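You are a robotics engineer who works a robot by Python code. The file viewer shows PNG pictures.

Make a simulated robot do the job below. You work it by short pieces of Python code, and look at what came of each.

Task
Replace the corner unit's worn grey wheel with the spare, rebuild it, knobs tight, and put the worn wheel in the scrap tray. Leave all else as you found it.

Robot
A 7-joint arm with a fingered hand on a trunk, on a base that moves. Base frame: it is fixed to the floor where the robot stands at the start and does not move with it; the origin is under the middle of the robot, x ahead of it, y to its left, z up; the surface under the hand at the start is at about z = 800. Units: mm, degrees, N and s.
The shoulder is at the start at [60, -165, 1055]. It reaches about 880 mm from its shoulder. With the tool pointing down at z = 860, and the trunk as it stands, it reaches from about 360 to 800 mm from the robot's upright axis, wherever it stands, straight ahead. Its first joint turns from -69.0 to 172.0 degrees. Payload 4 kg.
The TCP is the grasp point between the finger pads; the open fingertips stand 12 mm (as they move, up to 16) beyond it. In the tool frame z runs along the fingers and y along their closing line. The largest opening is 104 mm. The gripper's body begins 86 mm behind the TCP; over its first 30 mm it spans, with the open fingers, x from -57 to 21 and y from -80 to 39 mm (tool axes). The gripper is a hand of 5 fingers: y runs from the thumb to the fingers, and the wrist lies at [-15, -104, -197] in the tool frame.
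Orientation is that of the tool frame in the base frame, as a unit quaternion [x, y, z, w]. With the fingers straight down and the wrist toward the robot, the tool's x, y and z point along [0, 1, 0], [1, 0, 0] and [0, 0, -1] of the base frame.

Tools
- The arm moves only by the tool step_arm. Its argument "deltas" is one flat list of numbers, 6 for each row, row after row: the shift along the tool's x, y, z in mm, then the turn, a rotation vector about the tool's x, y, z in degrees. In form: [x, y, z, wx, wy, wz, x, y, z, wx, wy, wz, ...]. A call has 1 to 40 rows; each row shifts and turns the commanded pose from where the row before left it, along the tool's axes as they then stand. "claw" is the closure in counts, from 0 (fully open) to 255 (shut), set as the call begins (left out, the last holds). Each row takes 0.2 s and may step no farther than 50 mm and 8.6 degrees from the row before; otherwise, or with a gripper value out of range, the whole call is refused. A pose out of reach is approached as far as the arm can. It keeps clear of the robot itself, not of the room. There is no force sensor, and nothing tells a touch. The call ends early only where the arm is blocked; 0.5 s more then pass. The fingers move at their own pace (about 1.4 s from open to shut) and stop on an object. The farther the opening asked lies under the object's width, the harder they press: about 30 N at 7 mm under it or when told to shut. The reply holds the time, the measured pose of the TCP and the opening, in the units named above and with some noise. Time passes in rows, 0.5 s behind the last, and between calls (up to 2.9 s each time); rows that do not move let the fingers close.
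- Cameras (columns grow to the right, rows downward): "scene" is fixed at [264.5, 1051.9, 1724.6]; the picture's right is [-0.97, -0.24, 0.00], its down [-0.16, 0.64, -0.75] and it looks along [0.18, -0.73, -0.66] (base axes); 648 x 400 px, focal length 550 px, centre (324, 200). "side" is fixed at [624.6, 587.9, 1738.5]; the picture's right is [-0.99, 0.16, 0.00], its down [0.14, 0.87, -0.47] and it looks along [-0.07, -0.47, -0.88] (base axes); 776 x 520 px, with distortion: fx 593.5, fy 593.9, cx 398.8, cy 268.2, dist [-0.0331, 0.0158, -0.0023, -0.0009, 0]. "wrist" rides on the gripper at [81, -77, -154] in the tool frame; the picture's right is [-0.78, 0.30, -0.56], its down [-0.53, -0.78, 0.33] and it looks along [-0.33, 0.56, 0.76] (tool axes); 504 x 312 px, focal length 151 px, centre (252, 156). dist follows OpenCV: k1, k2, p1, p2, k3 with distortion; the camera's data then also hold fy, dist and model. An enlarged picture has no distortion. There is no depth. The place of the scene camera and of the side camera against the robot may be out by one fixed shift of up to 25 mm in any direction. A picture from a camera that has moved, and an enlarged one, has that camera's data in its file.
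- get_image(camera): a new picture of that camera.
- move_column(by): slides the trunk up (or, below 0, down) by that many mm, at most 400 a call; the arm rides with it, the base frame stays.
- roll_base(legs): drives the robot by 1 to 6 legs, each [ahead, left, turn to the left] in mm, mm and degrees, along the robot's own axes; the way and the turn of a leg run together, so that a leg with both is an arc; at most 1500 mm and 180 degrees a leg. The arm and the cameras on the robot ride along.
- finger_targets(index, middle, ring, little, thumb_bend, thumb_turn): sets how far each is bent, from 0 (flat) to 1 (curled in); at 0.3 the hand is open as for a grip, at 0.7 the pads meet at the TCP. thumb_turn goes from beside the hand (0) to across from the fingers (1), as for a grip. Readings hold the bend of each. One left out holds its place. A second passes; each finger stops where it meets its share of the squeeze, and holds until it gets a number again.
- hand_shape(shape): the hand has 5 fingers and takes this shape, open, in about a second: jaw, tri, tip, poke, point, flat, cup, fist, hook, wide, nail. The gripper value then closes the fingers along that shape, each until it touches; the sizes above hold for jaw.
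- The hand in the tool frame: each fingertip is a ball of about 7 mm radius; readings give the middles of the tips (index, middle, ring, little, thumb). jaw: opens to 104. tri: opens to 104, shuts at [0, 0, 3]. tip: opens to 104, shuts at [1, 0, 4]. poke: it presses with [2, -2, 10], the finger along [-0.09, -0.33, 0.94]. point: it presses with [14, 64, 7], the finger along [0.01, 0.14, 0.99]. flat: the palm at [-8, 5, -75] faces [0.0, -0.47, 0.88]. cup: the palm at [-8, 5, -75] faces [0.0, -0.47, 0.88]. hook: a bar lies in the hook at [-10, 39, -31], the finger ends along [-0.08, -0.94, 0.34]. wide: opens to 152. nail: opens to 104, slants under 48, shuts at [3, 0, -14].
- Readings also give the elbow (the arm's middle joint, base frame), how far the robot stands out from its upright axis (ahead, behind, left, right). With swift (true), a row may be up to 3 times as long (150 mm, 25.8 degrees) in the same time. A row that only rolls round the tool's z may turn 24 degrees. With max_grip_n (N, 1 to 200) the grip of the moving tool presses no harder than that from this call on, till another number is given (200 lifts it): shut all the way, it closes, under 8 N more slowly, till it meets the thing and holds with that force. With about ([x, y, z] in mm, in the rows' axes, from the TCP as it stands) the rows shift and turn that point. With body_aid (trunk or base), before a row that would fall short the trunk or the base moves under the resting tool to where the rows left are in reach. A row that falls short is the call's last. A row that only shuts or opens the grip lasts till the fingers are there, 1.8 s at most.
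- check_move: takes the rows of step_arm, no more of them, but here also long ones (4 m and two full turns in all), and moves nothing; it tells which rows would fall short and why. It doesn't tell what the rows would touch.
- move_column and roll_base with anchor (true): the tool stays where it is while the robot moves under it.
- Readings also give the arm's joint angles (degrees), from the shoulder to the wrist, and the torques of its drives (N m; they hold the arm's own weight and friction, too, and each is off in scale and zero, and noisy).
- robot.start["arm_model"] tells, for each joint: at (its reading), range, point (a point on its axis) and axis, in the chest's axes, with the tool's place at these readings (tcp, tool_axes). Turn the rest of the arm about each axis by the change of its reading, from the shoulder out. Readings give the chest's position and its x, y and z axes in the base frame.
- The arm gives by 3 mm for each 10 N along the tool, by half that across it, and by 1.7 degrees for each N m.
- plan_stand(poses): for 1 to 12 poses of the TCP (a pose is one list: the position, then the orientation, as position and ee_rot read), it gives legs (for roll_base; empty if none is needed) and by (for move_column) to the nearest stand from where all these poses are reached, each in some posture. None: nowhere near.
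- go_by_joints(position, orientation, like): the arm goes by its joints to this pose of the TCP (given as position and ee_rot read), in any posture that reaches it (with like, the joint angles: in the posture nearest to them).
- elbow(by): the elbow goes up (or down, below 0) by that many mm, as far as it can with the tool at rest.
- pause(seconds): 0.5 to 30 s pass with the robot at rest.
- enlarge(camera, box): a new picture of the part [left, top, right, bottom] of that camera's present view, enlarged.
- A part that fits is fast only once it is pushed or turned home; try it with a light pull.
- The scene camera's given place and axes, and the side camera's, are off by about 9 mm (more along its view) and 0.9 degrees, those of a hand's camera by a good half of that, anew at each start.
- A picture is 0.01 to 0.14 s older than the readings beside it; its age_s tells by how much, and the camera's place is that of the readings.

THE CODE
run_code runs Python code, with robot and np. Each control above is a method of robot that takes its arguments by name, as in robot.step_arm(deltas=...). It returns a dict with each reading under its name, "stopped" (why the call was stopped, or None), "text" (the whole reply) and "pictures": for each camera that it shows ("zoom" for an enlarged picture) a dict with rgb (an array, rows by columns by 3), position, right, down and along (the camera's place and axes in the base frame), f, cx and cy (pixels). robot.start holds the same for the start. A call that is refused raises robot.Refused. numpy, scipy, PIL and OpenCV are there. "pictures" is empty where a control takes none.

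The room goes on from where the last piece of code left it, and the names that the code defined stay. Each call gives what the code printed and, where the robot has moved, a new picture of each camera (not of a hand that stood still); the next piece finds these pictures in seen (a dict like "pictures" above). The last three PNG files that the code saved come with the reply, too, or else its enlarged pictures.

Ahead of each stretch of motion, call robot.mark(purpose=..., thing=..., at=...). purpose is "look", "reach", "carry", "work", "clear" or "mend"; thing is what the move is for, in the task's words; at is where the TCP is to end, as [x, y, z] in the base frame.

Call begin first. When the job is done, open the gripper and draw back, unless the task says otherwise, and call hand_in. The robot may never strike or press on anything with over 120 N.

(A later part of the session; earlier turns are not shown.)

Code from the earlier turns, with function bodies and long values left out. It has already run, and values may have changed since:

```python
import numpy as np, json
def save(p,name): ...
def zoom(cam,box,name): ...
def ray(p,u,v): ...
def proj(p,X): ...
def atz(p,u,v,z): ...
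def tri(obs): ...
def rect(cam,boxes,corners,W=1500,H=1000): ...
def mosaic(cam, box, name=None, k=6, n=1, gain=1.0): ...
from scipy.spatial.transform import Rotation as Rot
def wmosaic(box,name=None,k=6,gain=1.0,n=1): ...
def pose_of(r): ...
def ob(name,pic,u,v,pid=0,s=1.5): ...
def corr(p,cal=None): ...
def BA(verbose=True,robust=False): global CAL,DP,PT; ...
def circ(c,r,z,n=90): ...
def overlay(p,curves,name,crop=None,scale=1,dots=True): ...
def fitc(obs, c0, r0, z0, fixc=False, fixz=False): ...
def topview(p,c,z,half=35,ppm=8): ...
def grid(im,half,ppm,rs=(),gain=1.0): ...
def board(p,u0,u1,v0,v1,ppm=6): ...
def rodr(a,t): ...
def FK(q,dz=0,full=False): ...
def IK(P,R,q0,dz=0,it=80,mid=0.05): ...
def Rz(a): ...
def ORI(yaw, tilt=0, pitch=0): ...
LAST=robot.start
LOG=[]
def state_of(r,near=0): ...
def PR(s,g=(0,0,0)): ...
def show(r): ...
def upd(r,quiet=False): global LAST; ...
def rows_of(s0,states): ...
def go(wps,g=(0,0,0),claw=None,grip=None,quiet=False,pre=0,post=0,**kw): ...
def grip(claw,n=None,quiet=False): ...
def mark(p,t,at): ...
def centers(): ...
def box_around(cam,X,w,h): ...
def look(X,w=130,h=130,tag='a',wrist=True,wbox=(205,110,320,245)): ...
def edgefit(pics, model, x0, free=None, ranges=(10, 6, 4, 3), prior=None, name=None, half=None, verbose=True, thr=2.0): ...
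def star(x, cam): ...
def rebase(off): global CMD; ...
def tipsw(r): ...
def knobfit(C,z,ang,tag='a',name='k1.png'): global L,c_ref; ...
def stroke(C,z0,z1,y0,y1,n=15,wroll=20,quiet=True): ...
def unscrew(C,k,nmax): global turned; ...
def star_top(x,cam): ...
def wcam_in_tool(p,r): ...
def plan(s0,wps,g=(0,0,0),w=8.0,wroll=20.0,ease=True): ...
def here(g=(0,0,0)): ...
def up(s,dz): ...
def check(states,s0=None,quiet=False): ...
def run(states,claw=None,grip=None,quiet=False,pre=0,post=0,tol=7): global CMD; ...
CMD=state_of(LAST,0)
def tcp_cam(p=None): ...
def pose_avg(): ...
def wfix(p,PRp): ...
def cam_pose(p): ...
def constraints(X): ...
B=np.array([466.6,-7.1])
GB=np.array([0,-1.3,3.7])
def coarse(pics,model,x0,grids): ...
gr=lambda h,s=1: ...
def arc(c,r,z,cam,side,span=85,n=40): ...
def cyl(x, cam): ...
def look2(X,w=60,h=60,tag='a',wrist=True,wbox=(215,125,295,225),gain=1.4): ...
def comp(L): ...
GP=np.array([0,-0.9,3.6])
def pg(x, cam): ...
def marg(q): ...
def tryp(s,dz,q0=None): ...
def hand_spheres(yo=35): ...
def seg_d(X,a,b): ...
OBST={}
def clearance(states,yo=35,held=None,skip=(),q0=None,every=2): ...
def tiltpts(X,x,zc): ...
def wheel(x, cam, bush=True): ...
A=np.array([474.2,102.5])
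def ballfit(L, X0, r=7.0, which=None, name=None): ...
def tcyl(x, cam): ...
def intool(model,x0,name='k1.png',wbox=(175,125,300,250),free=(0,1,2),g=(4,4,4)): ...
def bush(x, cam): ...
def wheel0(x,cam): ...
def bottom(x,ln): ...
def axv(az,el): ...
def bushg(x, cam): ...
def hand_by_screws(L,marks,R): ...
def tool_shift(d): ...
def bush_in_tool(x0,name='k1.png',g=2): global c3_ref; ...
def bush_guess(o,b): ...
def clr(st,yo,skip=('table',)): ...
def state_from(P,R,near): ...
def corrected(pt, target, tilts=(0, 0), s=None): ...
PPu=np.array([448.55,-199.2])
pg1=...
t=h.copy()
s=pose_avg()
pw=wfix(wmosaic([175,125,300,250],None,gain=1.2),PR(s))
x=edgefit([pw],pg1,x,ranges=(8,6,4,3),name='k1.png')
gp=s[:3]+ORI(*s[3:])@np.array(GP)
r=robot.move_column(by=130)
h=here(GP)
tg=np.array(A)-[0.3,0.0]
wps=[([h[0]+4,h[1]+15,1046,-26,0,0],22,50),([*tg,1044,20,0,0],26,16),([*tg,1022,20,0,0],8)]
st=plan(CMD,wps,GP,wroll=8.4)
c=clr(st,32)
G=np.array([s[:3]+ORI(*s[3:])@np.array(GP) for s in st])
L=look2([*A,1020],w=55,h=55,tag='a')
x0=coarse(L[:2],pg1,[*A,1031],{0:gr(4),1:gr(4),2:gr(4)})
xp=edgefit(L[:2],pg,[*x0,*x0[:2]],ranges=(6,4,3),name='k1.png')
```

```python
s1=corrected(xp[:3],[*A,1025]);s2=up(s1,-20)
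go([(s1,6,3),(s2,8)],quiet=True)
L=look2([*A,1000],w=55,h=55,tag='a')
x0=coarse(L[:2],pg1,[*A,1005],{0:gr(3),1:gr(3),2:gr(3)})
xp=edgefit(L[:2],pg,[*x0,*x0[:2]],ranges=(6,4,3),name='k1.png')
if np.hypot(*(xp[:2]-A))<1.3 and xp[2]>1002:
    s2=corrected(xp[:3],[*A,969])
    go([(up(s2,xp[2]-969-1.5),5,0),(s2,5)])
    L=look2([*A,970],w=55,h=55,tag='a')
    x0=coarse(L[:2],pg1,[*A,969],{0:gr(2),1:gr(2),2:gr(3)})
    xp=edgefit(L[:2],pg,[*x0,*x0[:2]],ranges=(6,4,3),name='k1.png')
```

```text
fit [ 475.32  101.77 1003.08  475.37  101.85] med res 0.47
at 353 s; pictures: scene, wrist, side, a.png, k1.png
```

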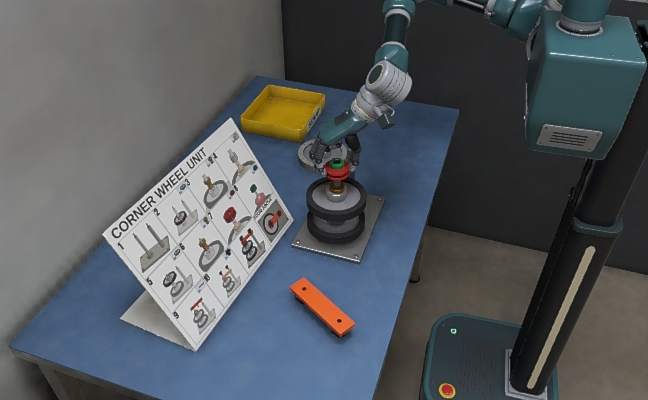

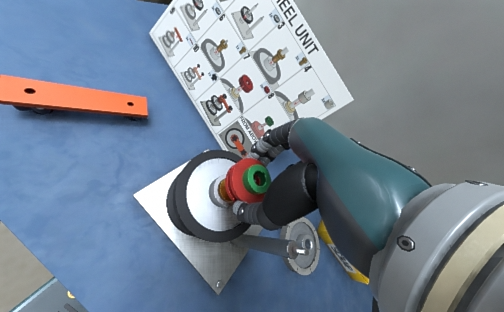

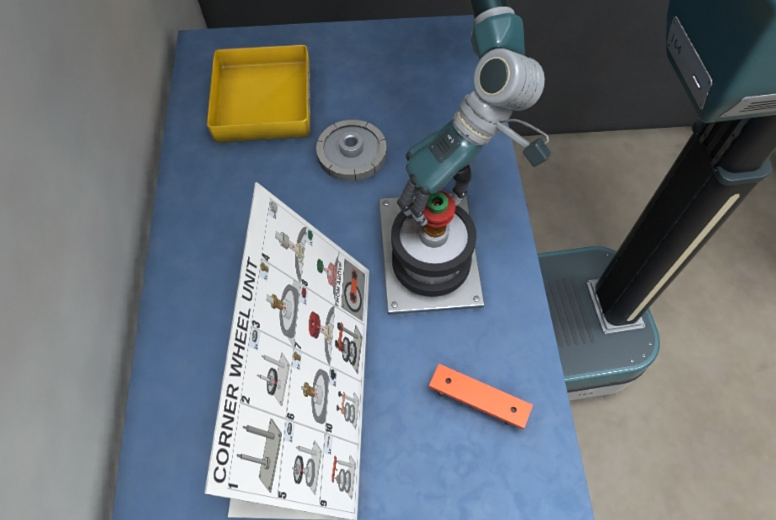

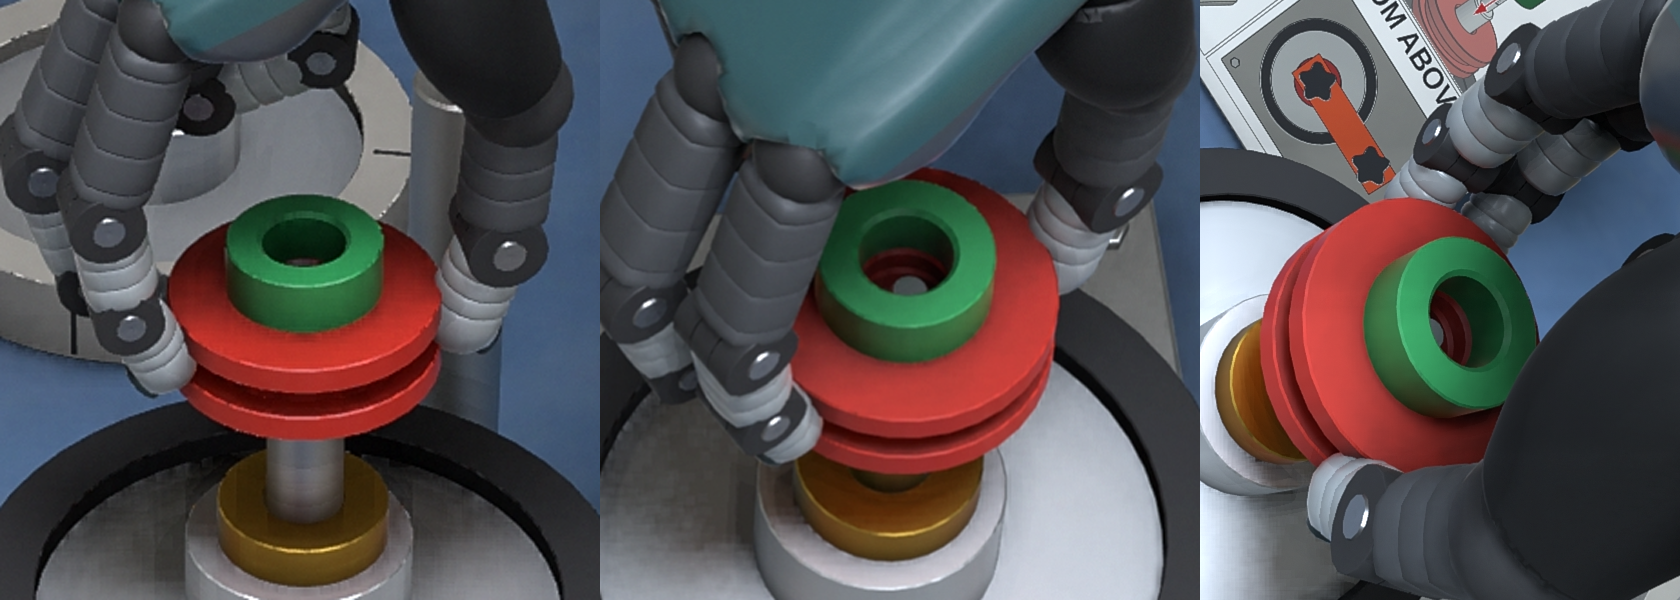

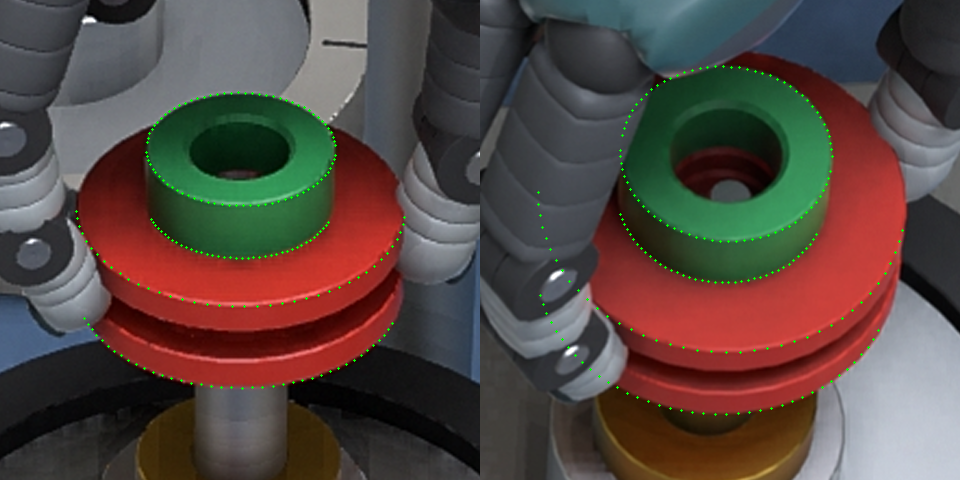

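```python
s2=corrected(xp[:3],[*A,969])
go([(up(s2,xp[2]-969-0.7),2,0),(up(s2,26),3,0),(s2,5)])
L=look2([*A,970],w=55,h=55,tag='a')
x0=coarse(L[:2],pg1,[*A,969],{0:gr(2),1:gr(2),2:gr(3)})
xp=edgefit(L[:2],pg,[*x0,*x0[:2]],ranges=(6,4,3),name='k1.png')
```

```text
t 355.7 meas [477.4  103.5  962.3   20.11   0.04  -0.25] err [ 1.45  0.46 -0.29  0.11  0.04 -0.25] gap 44.4 stopped None
   q [98.1, 15.5, -115.4, 112.9, -133.2, 62.5, -85.3] tau [17.85, -0.21, 7.98, -0.77, -0.61, 0.2, -0.08] chest z 1255.1
   tips [[8.8, 27.7, 4.0], [-8.4, 26.9, 4.2], [-25.1, -4.1, -64.5], [-36.4, -4.8, -71.2], [1.5, -32.8, 2.9]] bend [0.54, 0.54, 1.0, 1.0, 0.54, 1.0]
fit [474.43 101.68 970.12 474.43 101.87] med res 0.49
at 356 s; pictures: scene, wrist, side, a.png, k1.png
```

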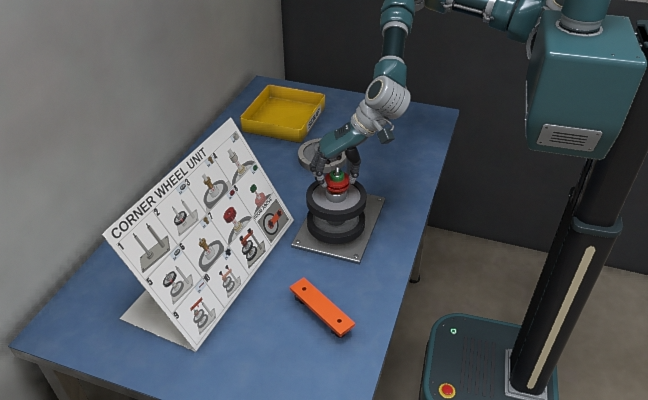

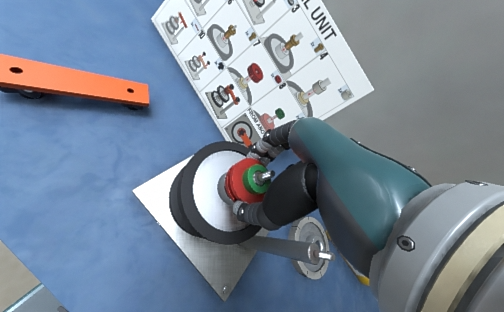

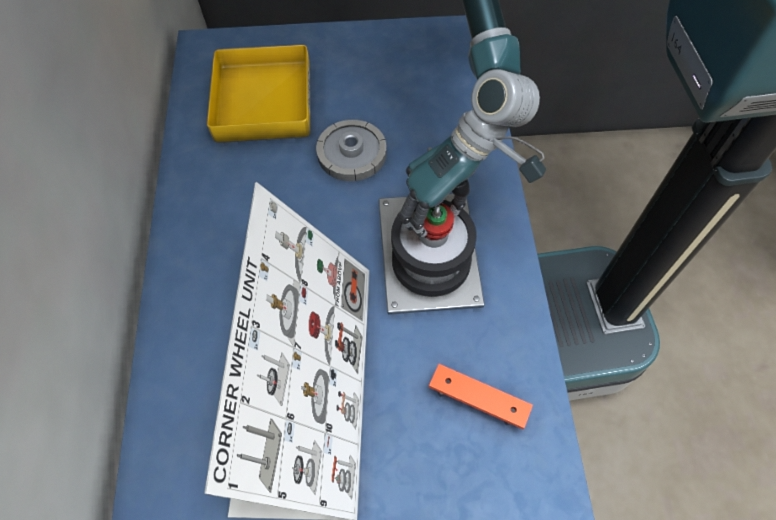

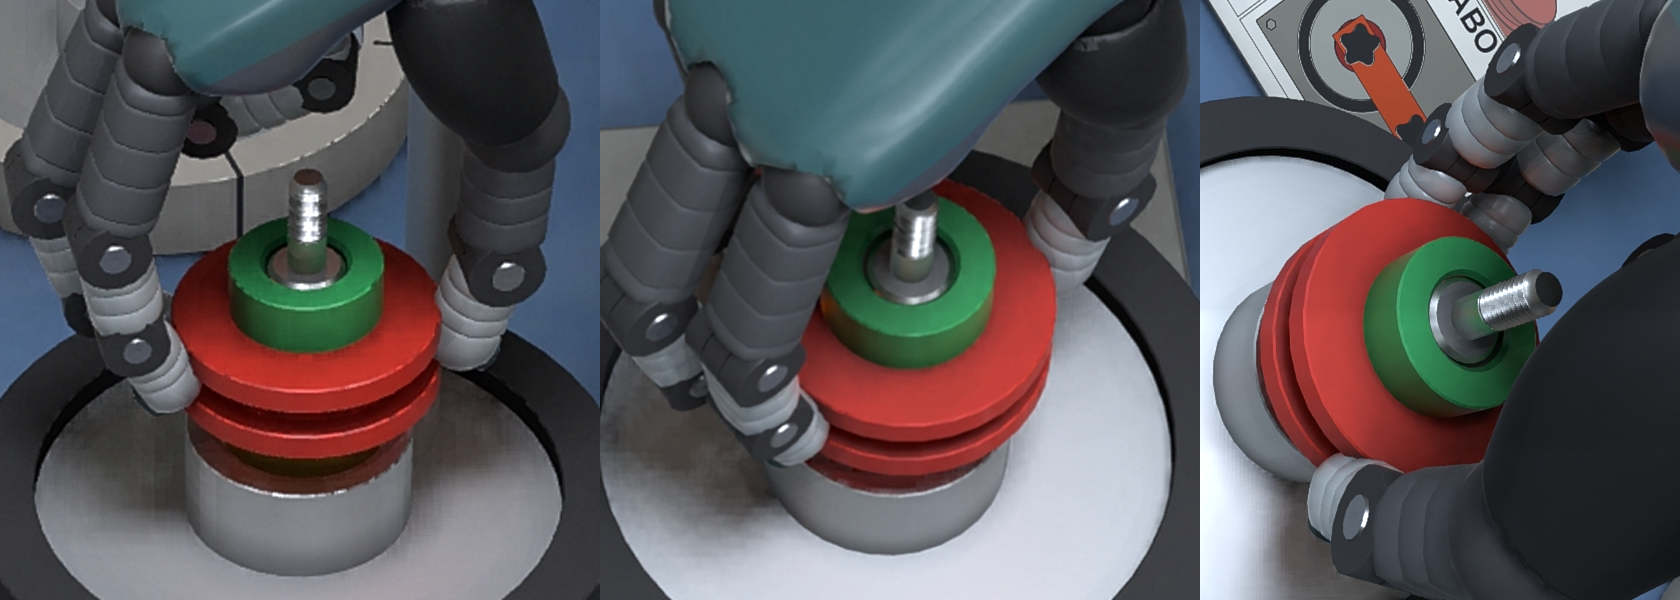

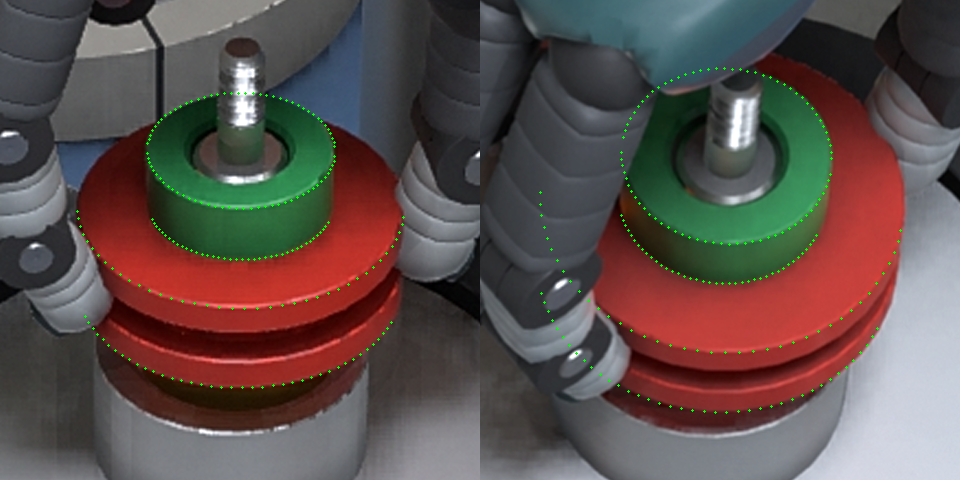

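```python
sF=up(CMD,-3.3);sF[:2]+=[-0.2,0.5]
go([(sF,3)],claw=255,grip=6)
L=look2([*A,970],w=55,h=55,tag='a')
xp=edgefit(L[:2],pg,[*A,967.2,*A],ranges=(6,4,3))
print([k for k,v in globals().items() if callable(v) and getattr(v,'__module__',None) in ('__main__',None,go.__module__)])
Lb=look2([442.6,355.9,838],w=100,h=80,tag='b',wrist=False)
for e in LOG:
    p=e['position']
    if p[1]>250 and e['clock']<170: print(e['clock'],p,e['finger_gap'],e['joint angles'],e['chest position'][2],np.round(state_of(e,50)[3:],1))
```

```text
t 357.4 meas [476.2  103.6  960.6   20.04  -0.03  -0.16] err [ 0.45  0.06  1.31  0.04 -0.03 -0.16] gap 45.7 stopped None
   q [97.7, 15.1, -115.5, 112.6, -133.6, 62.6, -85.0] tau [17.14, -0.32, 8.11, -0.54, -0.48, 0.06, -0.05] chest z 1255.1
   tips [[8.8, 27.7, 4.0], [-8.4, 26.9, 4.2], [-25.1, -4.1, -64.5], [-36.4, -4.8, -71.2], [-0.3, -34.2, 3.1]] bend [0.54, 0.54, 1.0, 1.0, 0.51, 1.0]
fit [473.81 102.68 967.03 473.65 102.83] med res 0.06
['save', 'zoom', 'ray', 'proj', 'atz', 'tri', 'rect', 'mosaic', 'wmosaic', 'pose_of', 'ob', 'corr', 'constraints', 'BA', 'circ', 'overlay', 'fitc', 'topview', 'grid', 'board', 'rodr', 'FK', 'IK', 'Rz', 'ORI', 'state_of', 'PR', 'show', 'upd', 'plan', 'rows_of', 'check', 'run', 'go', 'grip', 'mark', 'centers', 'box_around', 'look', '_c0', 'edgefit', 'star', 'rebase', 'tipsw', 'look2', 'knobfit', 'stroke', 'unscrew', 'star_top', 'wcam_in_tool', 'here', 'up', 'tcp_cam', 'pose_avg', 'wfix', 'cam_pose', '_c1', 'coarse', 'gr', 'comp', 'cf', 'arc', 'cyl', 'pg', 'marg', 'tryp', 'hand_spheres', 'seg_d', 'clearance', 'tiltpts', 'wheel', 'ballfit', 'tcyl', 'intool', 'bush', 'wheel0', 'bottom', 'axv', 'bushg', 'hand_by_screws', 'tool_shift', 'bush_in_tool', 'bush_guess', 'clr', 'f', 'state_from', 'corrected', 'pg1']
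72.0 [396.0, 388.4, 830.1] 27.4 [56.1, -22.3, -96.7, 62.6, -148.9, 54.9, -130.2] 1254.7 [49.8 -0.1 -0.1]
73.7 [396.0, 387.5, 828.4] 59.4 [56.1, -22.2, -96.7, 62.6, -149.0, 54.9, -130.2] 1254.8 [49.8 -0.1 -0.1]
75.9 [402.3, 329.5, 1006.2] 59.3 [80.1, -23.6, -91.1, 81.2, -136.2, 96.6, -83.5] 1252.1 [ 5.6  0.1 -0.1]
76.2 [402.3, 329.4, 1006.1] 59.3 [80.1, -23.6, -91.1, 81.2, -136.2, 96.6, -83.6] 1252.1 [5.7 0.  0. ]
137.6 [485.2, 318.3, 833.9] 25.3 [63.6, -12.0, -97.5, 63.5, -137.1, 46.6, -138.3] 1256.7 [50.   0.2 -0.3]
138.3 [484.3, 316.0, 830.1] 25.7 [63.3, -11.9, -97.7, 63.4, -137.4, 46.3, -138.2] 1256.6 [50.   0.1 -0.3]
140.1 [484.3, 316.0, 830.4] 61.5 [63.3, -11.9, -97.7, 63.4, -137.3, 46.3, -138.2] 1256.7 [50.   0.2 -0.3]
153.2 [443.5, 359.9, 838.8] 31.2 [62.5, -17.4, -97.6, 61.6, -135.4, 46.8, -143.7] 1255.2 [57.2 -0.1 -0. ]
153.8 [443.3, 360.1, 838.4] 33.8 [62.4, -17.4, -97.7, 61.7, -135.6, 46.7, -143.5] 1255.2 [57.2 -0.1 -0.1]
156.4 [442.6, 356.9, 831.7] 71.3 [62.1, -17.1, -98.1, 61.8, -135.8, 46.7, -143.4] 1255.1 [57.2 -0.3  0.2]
at 357 s; pictures: scene, wrist, side, a.png, b.png
```

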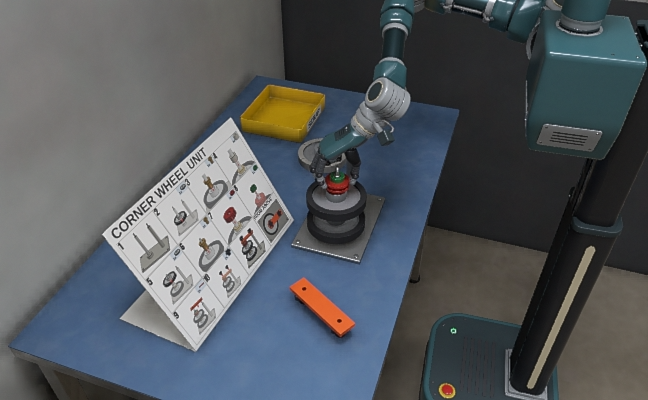

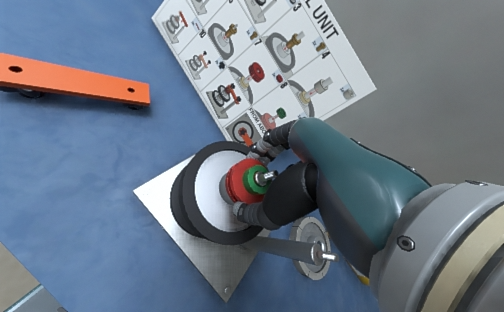

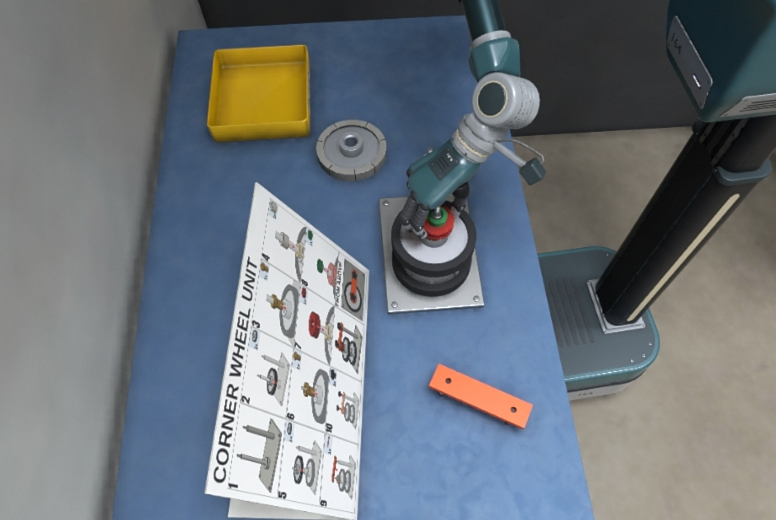

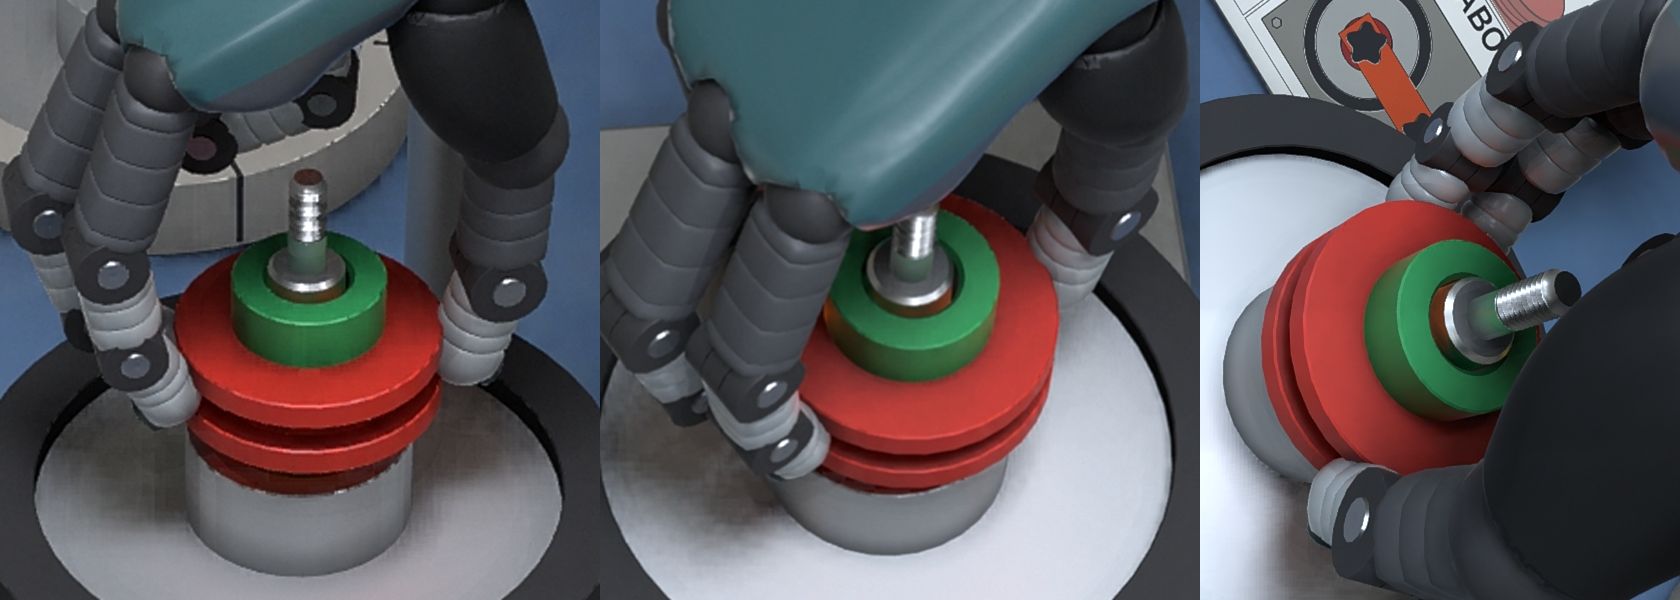

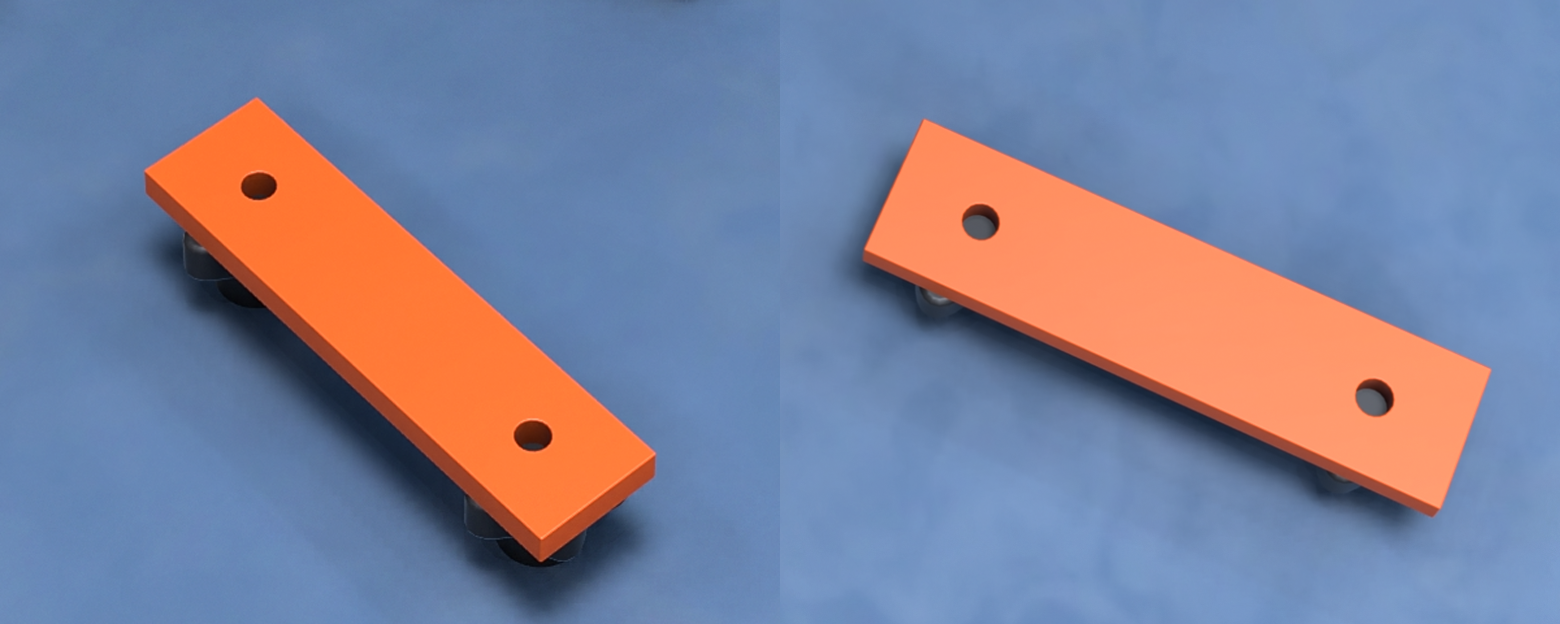

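```python
def barR(x): return Rz(x[3])@Rot.from_rotvec([x[4],x[5],0],degrees=True).as_matrix()   # local x: width dir (grasp yaw), local y: length
def barpts(x,p): return np.array(p,float)@barR(x).T+np.array(x[:3])
def barm(x,cam): # cx,cy,ztop,yaw,tilt about width axis,tilt about length axis,half length,half width,hole r
    hl,hw,hr=x[6:9];t=np.linspace(-.92,.92,40);u=np.linspace(-.85,.85,14);a=np.linspace(0,2*np.pi,30,endpoint=False)
    cl=barR(x).T@(np.array(cam)-np.array(x[:3])) if not hasattr(barm,'fix') else None
    c0=barR(bar_ref).T@(np.array(cam)-np.array(bar_ref[:3]))
    cs=[]
    for sg in (1,-1):
        near=sg*c0[0]>hw+5
        cs.append(np.stack([np.full(40,sg*hw),t*hl,np.full(40,-7.9 if near else -0.15)],1))
        near=sg*c0[1]>hl+5
        cs.append(np.stack([u*hw,np.full(14,sg*hl),np.full(14,-7.9 if near else -0.15)],1))
        cs.append(np.stack([hr*np.cos(a),sg*55+hr*np.sin(a),np.zeros(30)],1))
    return [barpts(x,c) for c in cs]
def holes(x): return barpts(x,[[0,55,0],[0,-55,0]])
bar_ref=[442.6,355.9,840.5,56.25,0,0,79,20,5]
x0=coarse(Lb[:2],barm,bar_ref,{0:gr(2),1:gr(2),2:gr(2),6:gr(3)})
xb=edgefit(Lb[:2],barm,x0,name='k1.png');print(holes(xb))
print(np.degrees(np.arctan2(*(np.array(A)-B)[::-1]))-90, np.linalg.norm(np.array(A)-B))
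```

```text
fit [442.47 355.64 840.83  56.33  -0.22  -0.49  79.85  20.27   4.82] med res 0.47
[[396.7  386.14 840.61]
 [488.24 325.15 841.04]]
-3.966715203292253 109.86318764718234
at 357 s; pictures: k1.png
```

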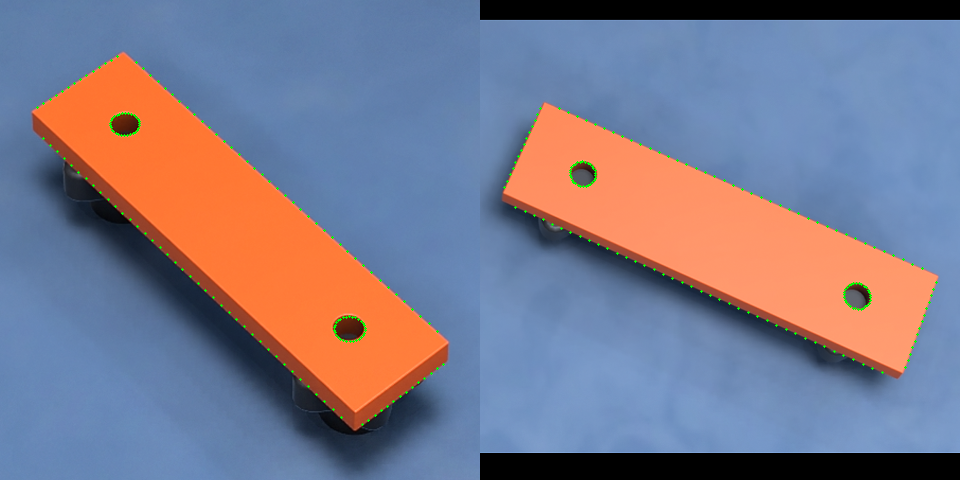

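```python
h=here(GB);print(h)
tg=np.array([442.5,355.6])+[0,1.0]
wps=[([h[0],h[1],1036,20,0,0],22,22),([458,225,1030,46,0,0],40,50),([*tg,940,56.3,0,0],40,50),([*tg,864,56.3,0,0],20)]
st=plan(CMD,wps,GB,wroll=8.4);print(len(st))
c=clr(st,43)
if check(st) and min(v[0] for k,v in c.items())>5:
    mark('clear','red pulley with green collar',[h[0],h[1],1036])
    grip(85,quiet=True)
    mark('reach','orange bar',[*tg,839])
    run(st)
    s=pose_avg();pw=wfix(wmosaic([150,110,330,290],None,gain=1.2),PR(s))
    x0=coarse([pw],barm,xb,{0:gr(4),1:gr(4),2:gr(4,2)})
    x0[4:6]=0;x0[6:]=[80,20,5]
    x=edgefit([pw],barm,x0,free=[0,1,2,3],ranges=(8,6,4,3),name='k1.png');gp=s[:3]+ORI(*s[3:])@np.array(GB)
    print(x,s,'gp',gp,x[:3]-gp)
    L=look2([*tg,850],w=90,h=70,tag='a',wrist=False)
```

```text
[474.53 103.09 955.59  20.     0.     0.  ]
16
{'shaft': (18.2, 1, 16)} joint margin 5
check: every row is in reach
t 362.9 meas [445.6  360.5  870.    56.28   0.18  -0.19] err [ 2.38  2.82  2.3  -0.02  0.18 -0.19] gap 70.1 stopped None
   q [66.7, -16.7, -97.2, 65.5, -133.0, 49.5, -141.1] tau [17.1, -4.77, 7.87, 2.54, -0.3, -0.52, -0.1] chest z 1254.6
   tips [[9.3, 40.9, 4.0], [-7.4, 40.2, 4.1], [-24.6, -7.0, -55.0], [-35.6, -9.2, -62.1], [0.1, -42.8, 3.3]] bend [0.44, 0.43, 0.95, 0.96, 0.43, 0.99]
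fit [442.31 355.38 841.81  56.     0.     0.    80.    20.     5.  ] med res 0.05
[442.31 355.38 841.81  56.     0.     0.    80.    20.     5.  ] [444.76 359.93 870.16  56.31   0.11  -0.15] gp [444.04 358.86 866.45] [ -1.73  -3.48 -24.64]
at 363 s; pictures: scene, wrist, side, k1.png, a.png
```

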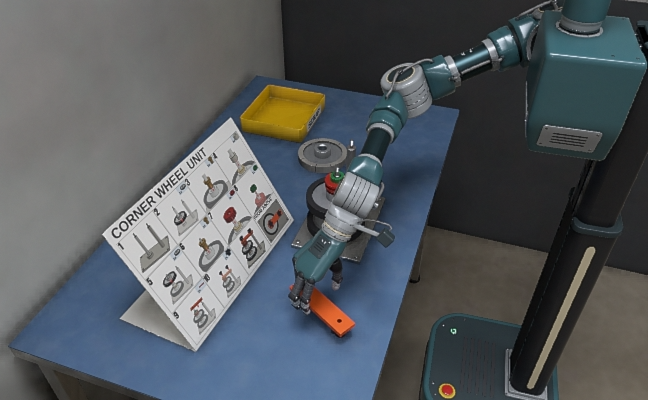

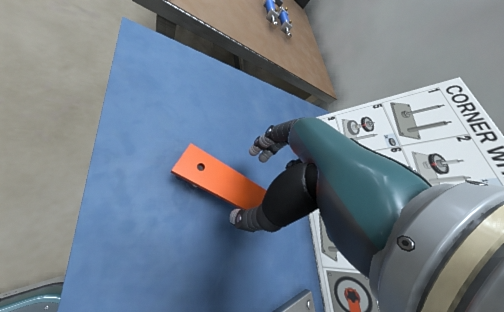

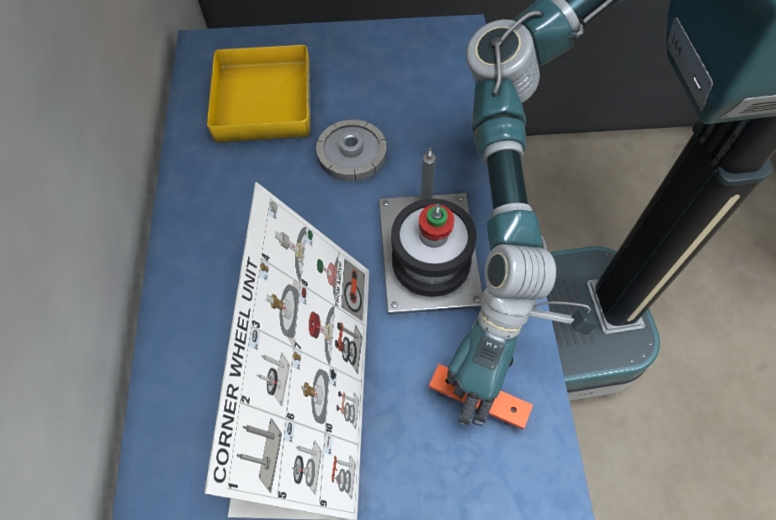

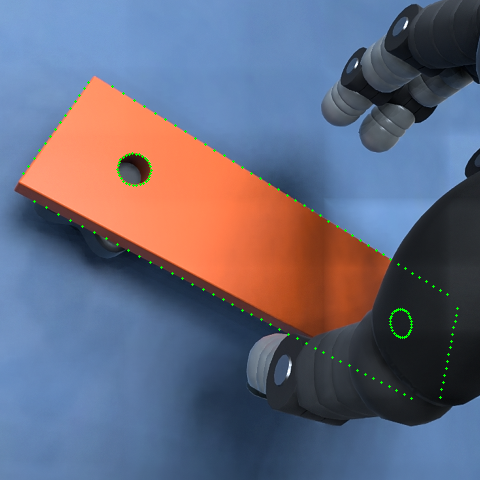

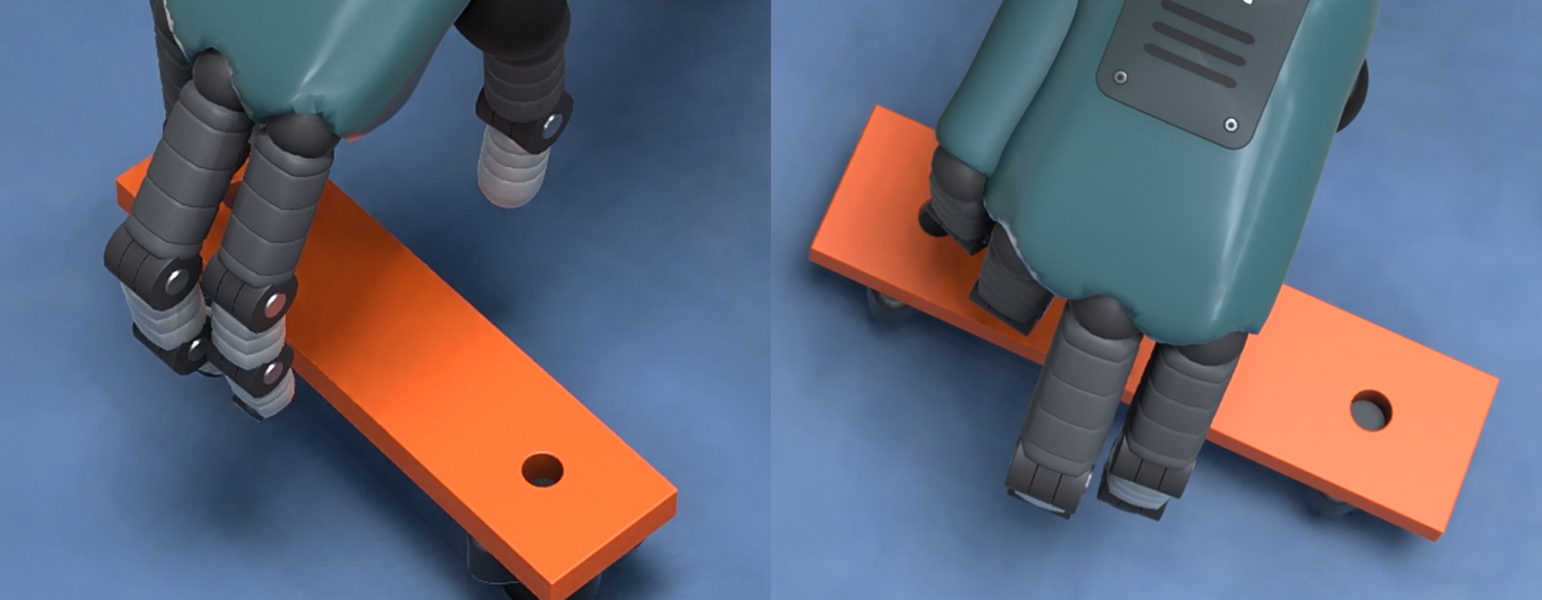

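```python
h=here(GB);t=h.copy();t[:3]+=[-1.6,-3.3,-29.5];t[3]=56.2
go([(up(t,14),10,6),(t,7)],GB,quiet=True)
grip(255,20)
s=pose_avg();pw=wfix(wmosaic([150,110,330,290],None,gain=1.2),PR(s))
x0=coarse([pw],barm,x,{0:gr(3),1:gr(3),2:gr(4,1)})
x=edgefit([pw],barm,x0,free=[0,1,2,3],ranges=(8,6,4,3),name='k1.png');gp=s[:3]+ORI(*s[3:])@np.array(GB)
print(x,s,'gp',gp,x[:3]-gp,tipsw(LAST))
L=look2([442.5,355.6,840],w=70,h=60,tag='a')
```

```text
t 367.5 meas [443.3  355.2  839.    56.28   0.07  -0.22] err [ 1.68  0.82  0.8   0.08  0.07 -0.22] gap 30.9 stopped None
   q [60.9, -16.2, -95.2, 63.4, -137.9, 48.6, -143.8] tau [16.46, -6.15, 7.57, 2.84, -0.27, -0.42, -0.05] chest z 1254.6
   tips [[9.6, 22.6, 4.2], [-8.2, 21.7, 3.9], [-24.9, -6.7, -61.1], [-36.2, -7.5, -66.8], [-0.2, -26.6, 2.4]] bend [0.58, 0.59, 0.99, 1.0, 0.56, 1.0]
fit [440.58 353.23 842.06  55.58   0.     0.    80.    20.     5.  ] med res 0.35
[440.58 353.23 842.06  55.58   0.     0.    80.    20.     5.  ] [443.2  355.51 839.34  56.29   0.06  -0.2 ] gp [442.48 354.44 835.63] [-1.9  -1.21  6.43] [[447.86 379.34 834.9 ]
 [462.17 368.71 835.17]
 [428.7  332.97 836.5 ]]
at 368 s; pictures: scene, wrist, side, k1.png, a.png
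```

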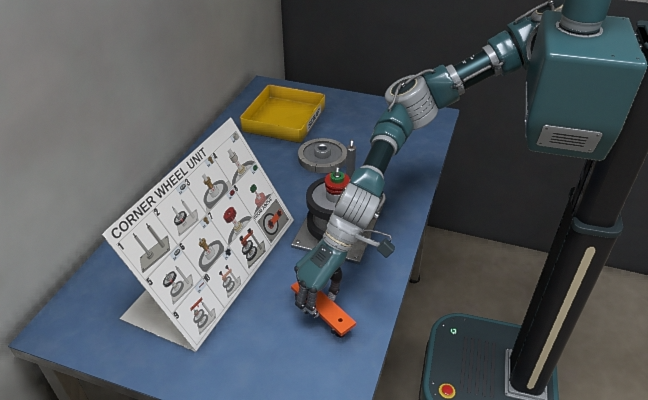

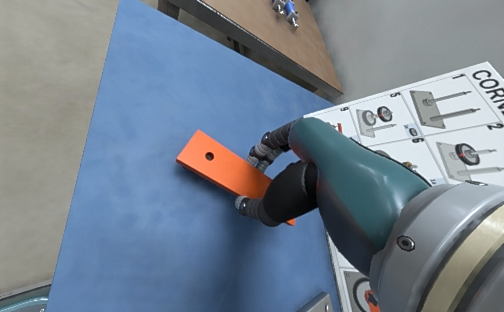

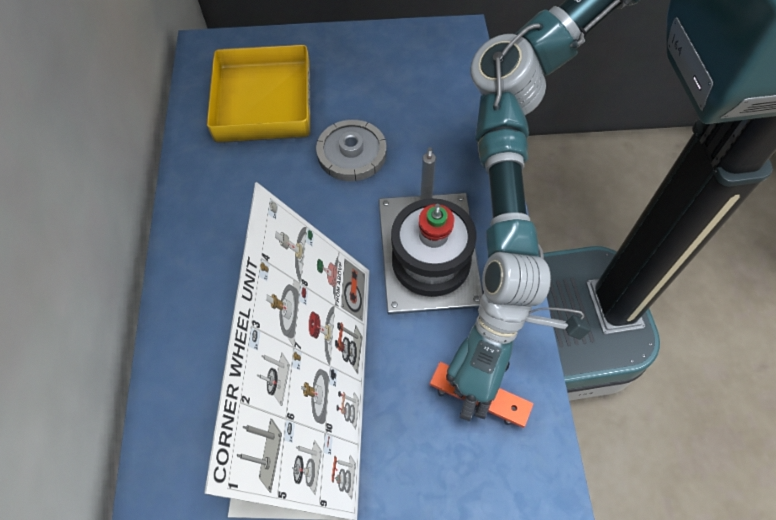

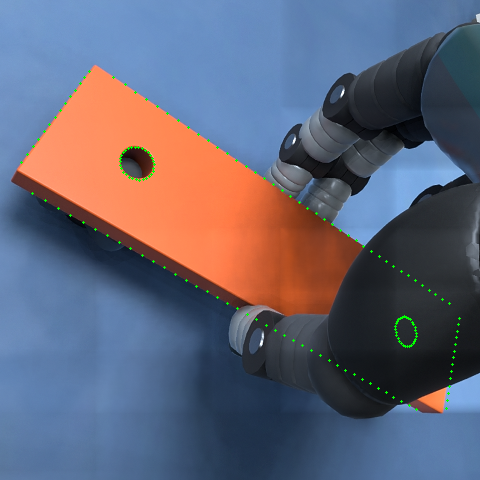

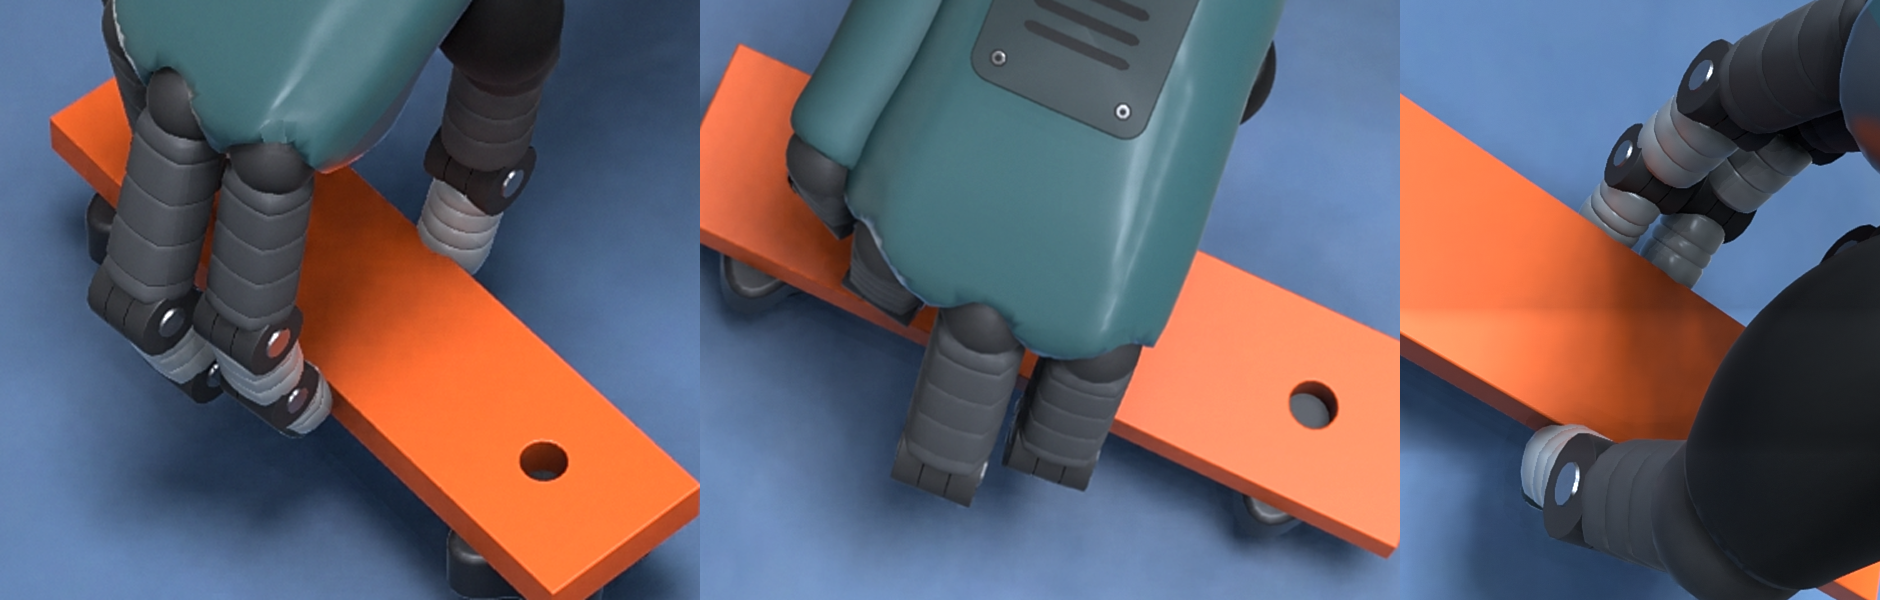

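```python
h=here(GB);Mx=(np.array(A)+B)/2;tg=Mx+[2.5,0.5]
wps=[(up(h,70),20,35),([448,285,1040,52,0,0],35,50),([462,170,1042,28,0,0],30,40),([*tg,1038,-3.5,0,0],28,16),([*tg,1014,-3.5,0,0],8)]
st=plan(CMD,wps,GB,wroll=8.4);print(len(st));c=clr(st,26)
dm=[]
for s_ in st:
    g=s_[:3]+ORI(*s_[3:])@np.array(GB);R=Rz(s_[3]);P=np.array([[a,b,-3] for a in(-20,0,20) for b in np.linspace(-80,80,17)])@R.T+g
    dm.append(min(seg_d(P,[*A,811],[*A,1004]).min()-4,seg_d(P,[*B,811],[*B,1004]).min()-4))
print(np.round(dm))
mark('carry','orange bar',[*Mx,990])
run(st)
bar_ref=[*Mx,1020,-4,0,0,80,20,5]
L=look2([*Mx,1010],w=90,h=80,tag='a',wrist=False)
x0=coarse(L[:2],barm,bar_ref,{0:gr(4),1:gr(4),2:gr(4)})
xb=edgefit(L[:2],barm,x0,free=[0,1,2,3,4,5],name='k1.png');print(holes(xb),A,B)
```

```text
20
{'post': (46.0, 19, 24), 'shaft': (38.2, 15, 20)} joint margin 6
[187. 187. 187. 184. 176. 160. 144. 125. 100.  71.  45.  32.  32.  30.  29.  28.  21.  12.   6.   4.]
t 372.5 meas [ 475.5    47.5  1018.1    -3.4     0.25   -0.24] err [ 1.3  -0.62  0.4   0.1   0.25 -0.24] gap 30.3 stopped None
   q [82.0, 22.9, -89.0, 118.7, -134.6, 96.8, -83.7] tau [17.91, -1.04, 8.68, 0.24, -0.91, 0.25, -0.02] chest z 1253.7
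   tips [[7.6, 21.4, 4.3], [-9.4, 22.2, 4.7], [-25.7, -5.5, -64.6], [-36.7, -5.9, -69.9], [-0.2, -26.6, 2.4]] bend [0.58, 0.59, 1.0, 1.0, 0.55, 1.0]
fit [ 472.38   50.06 1020.55   -4.97    1.4     0.88   80.     20.      5.  ] med res 0.49
[[ 477.15  104.83 1021.89]
 [ 467.6    -4.72 1019.2 ]] [474.2 102.5] [466.6  -7.1]
at 372 s; pictures: scene, wrist, side, a.png, k1.png
```

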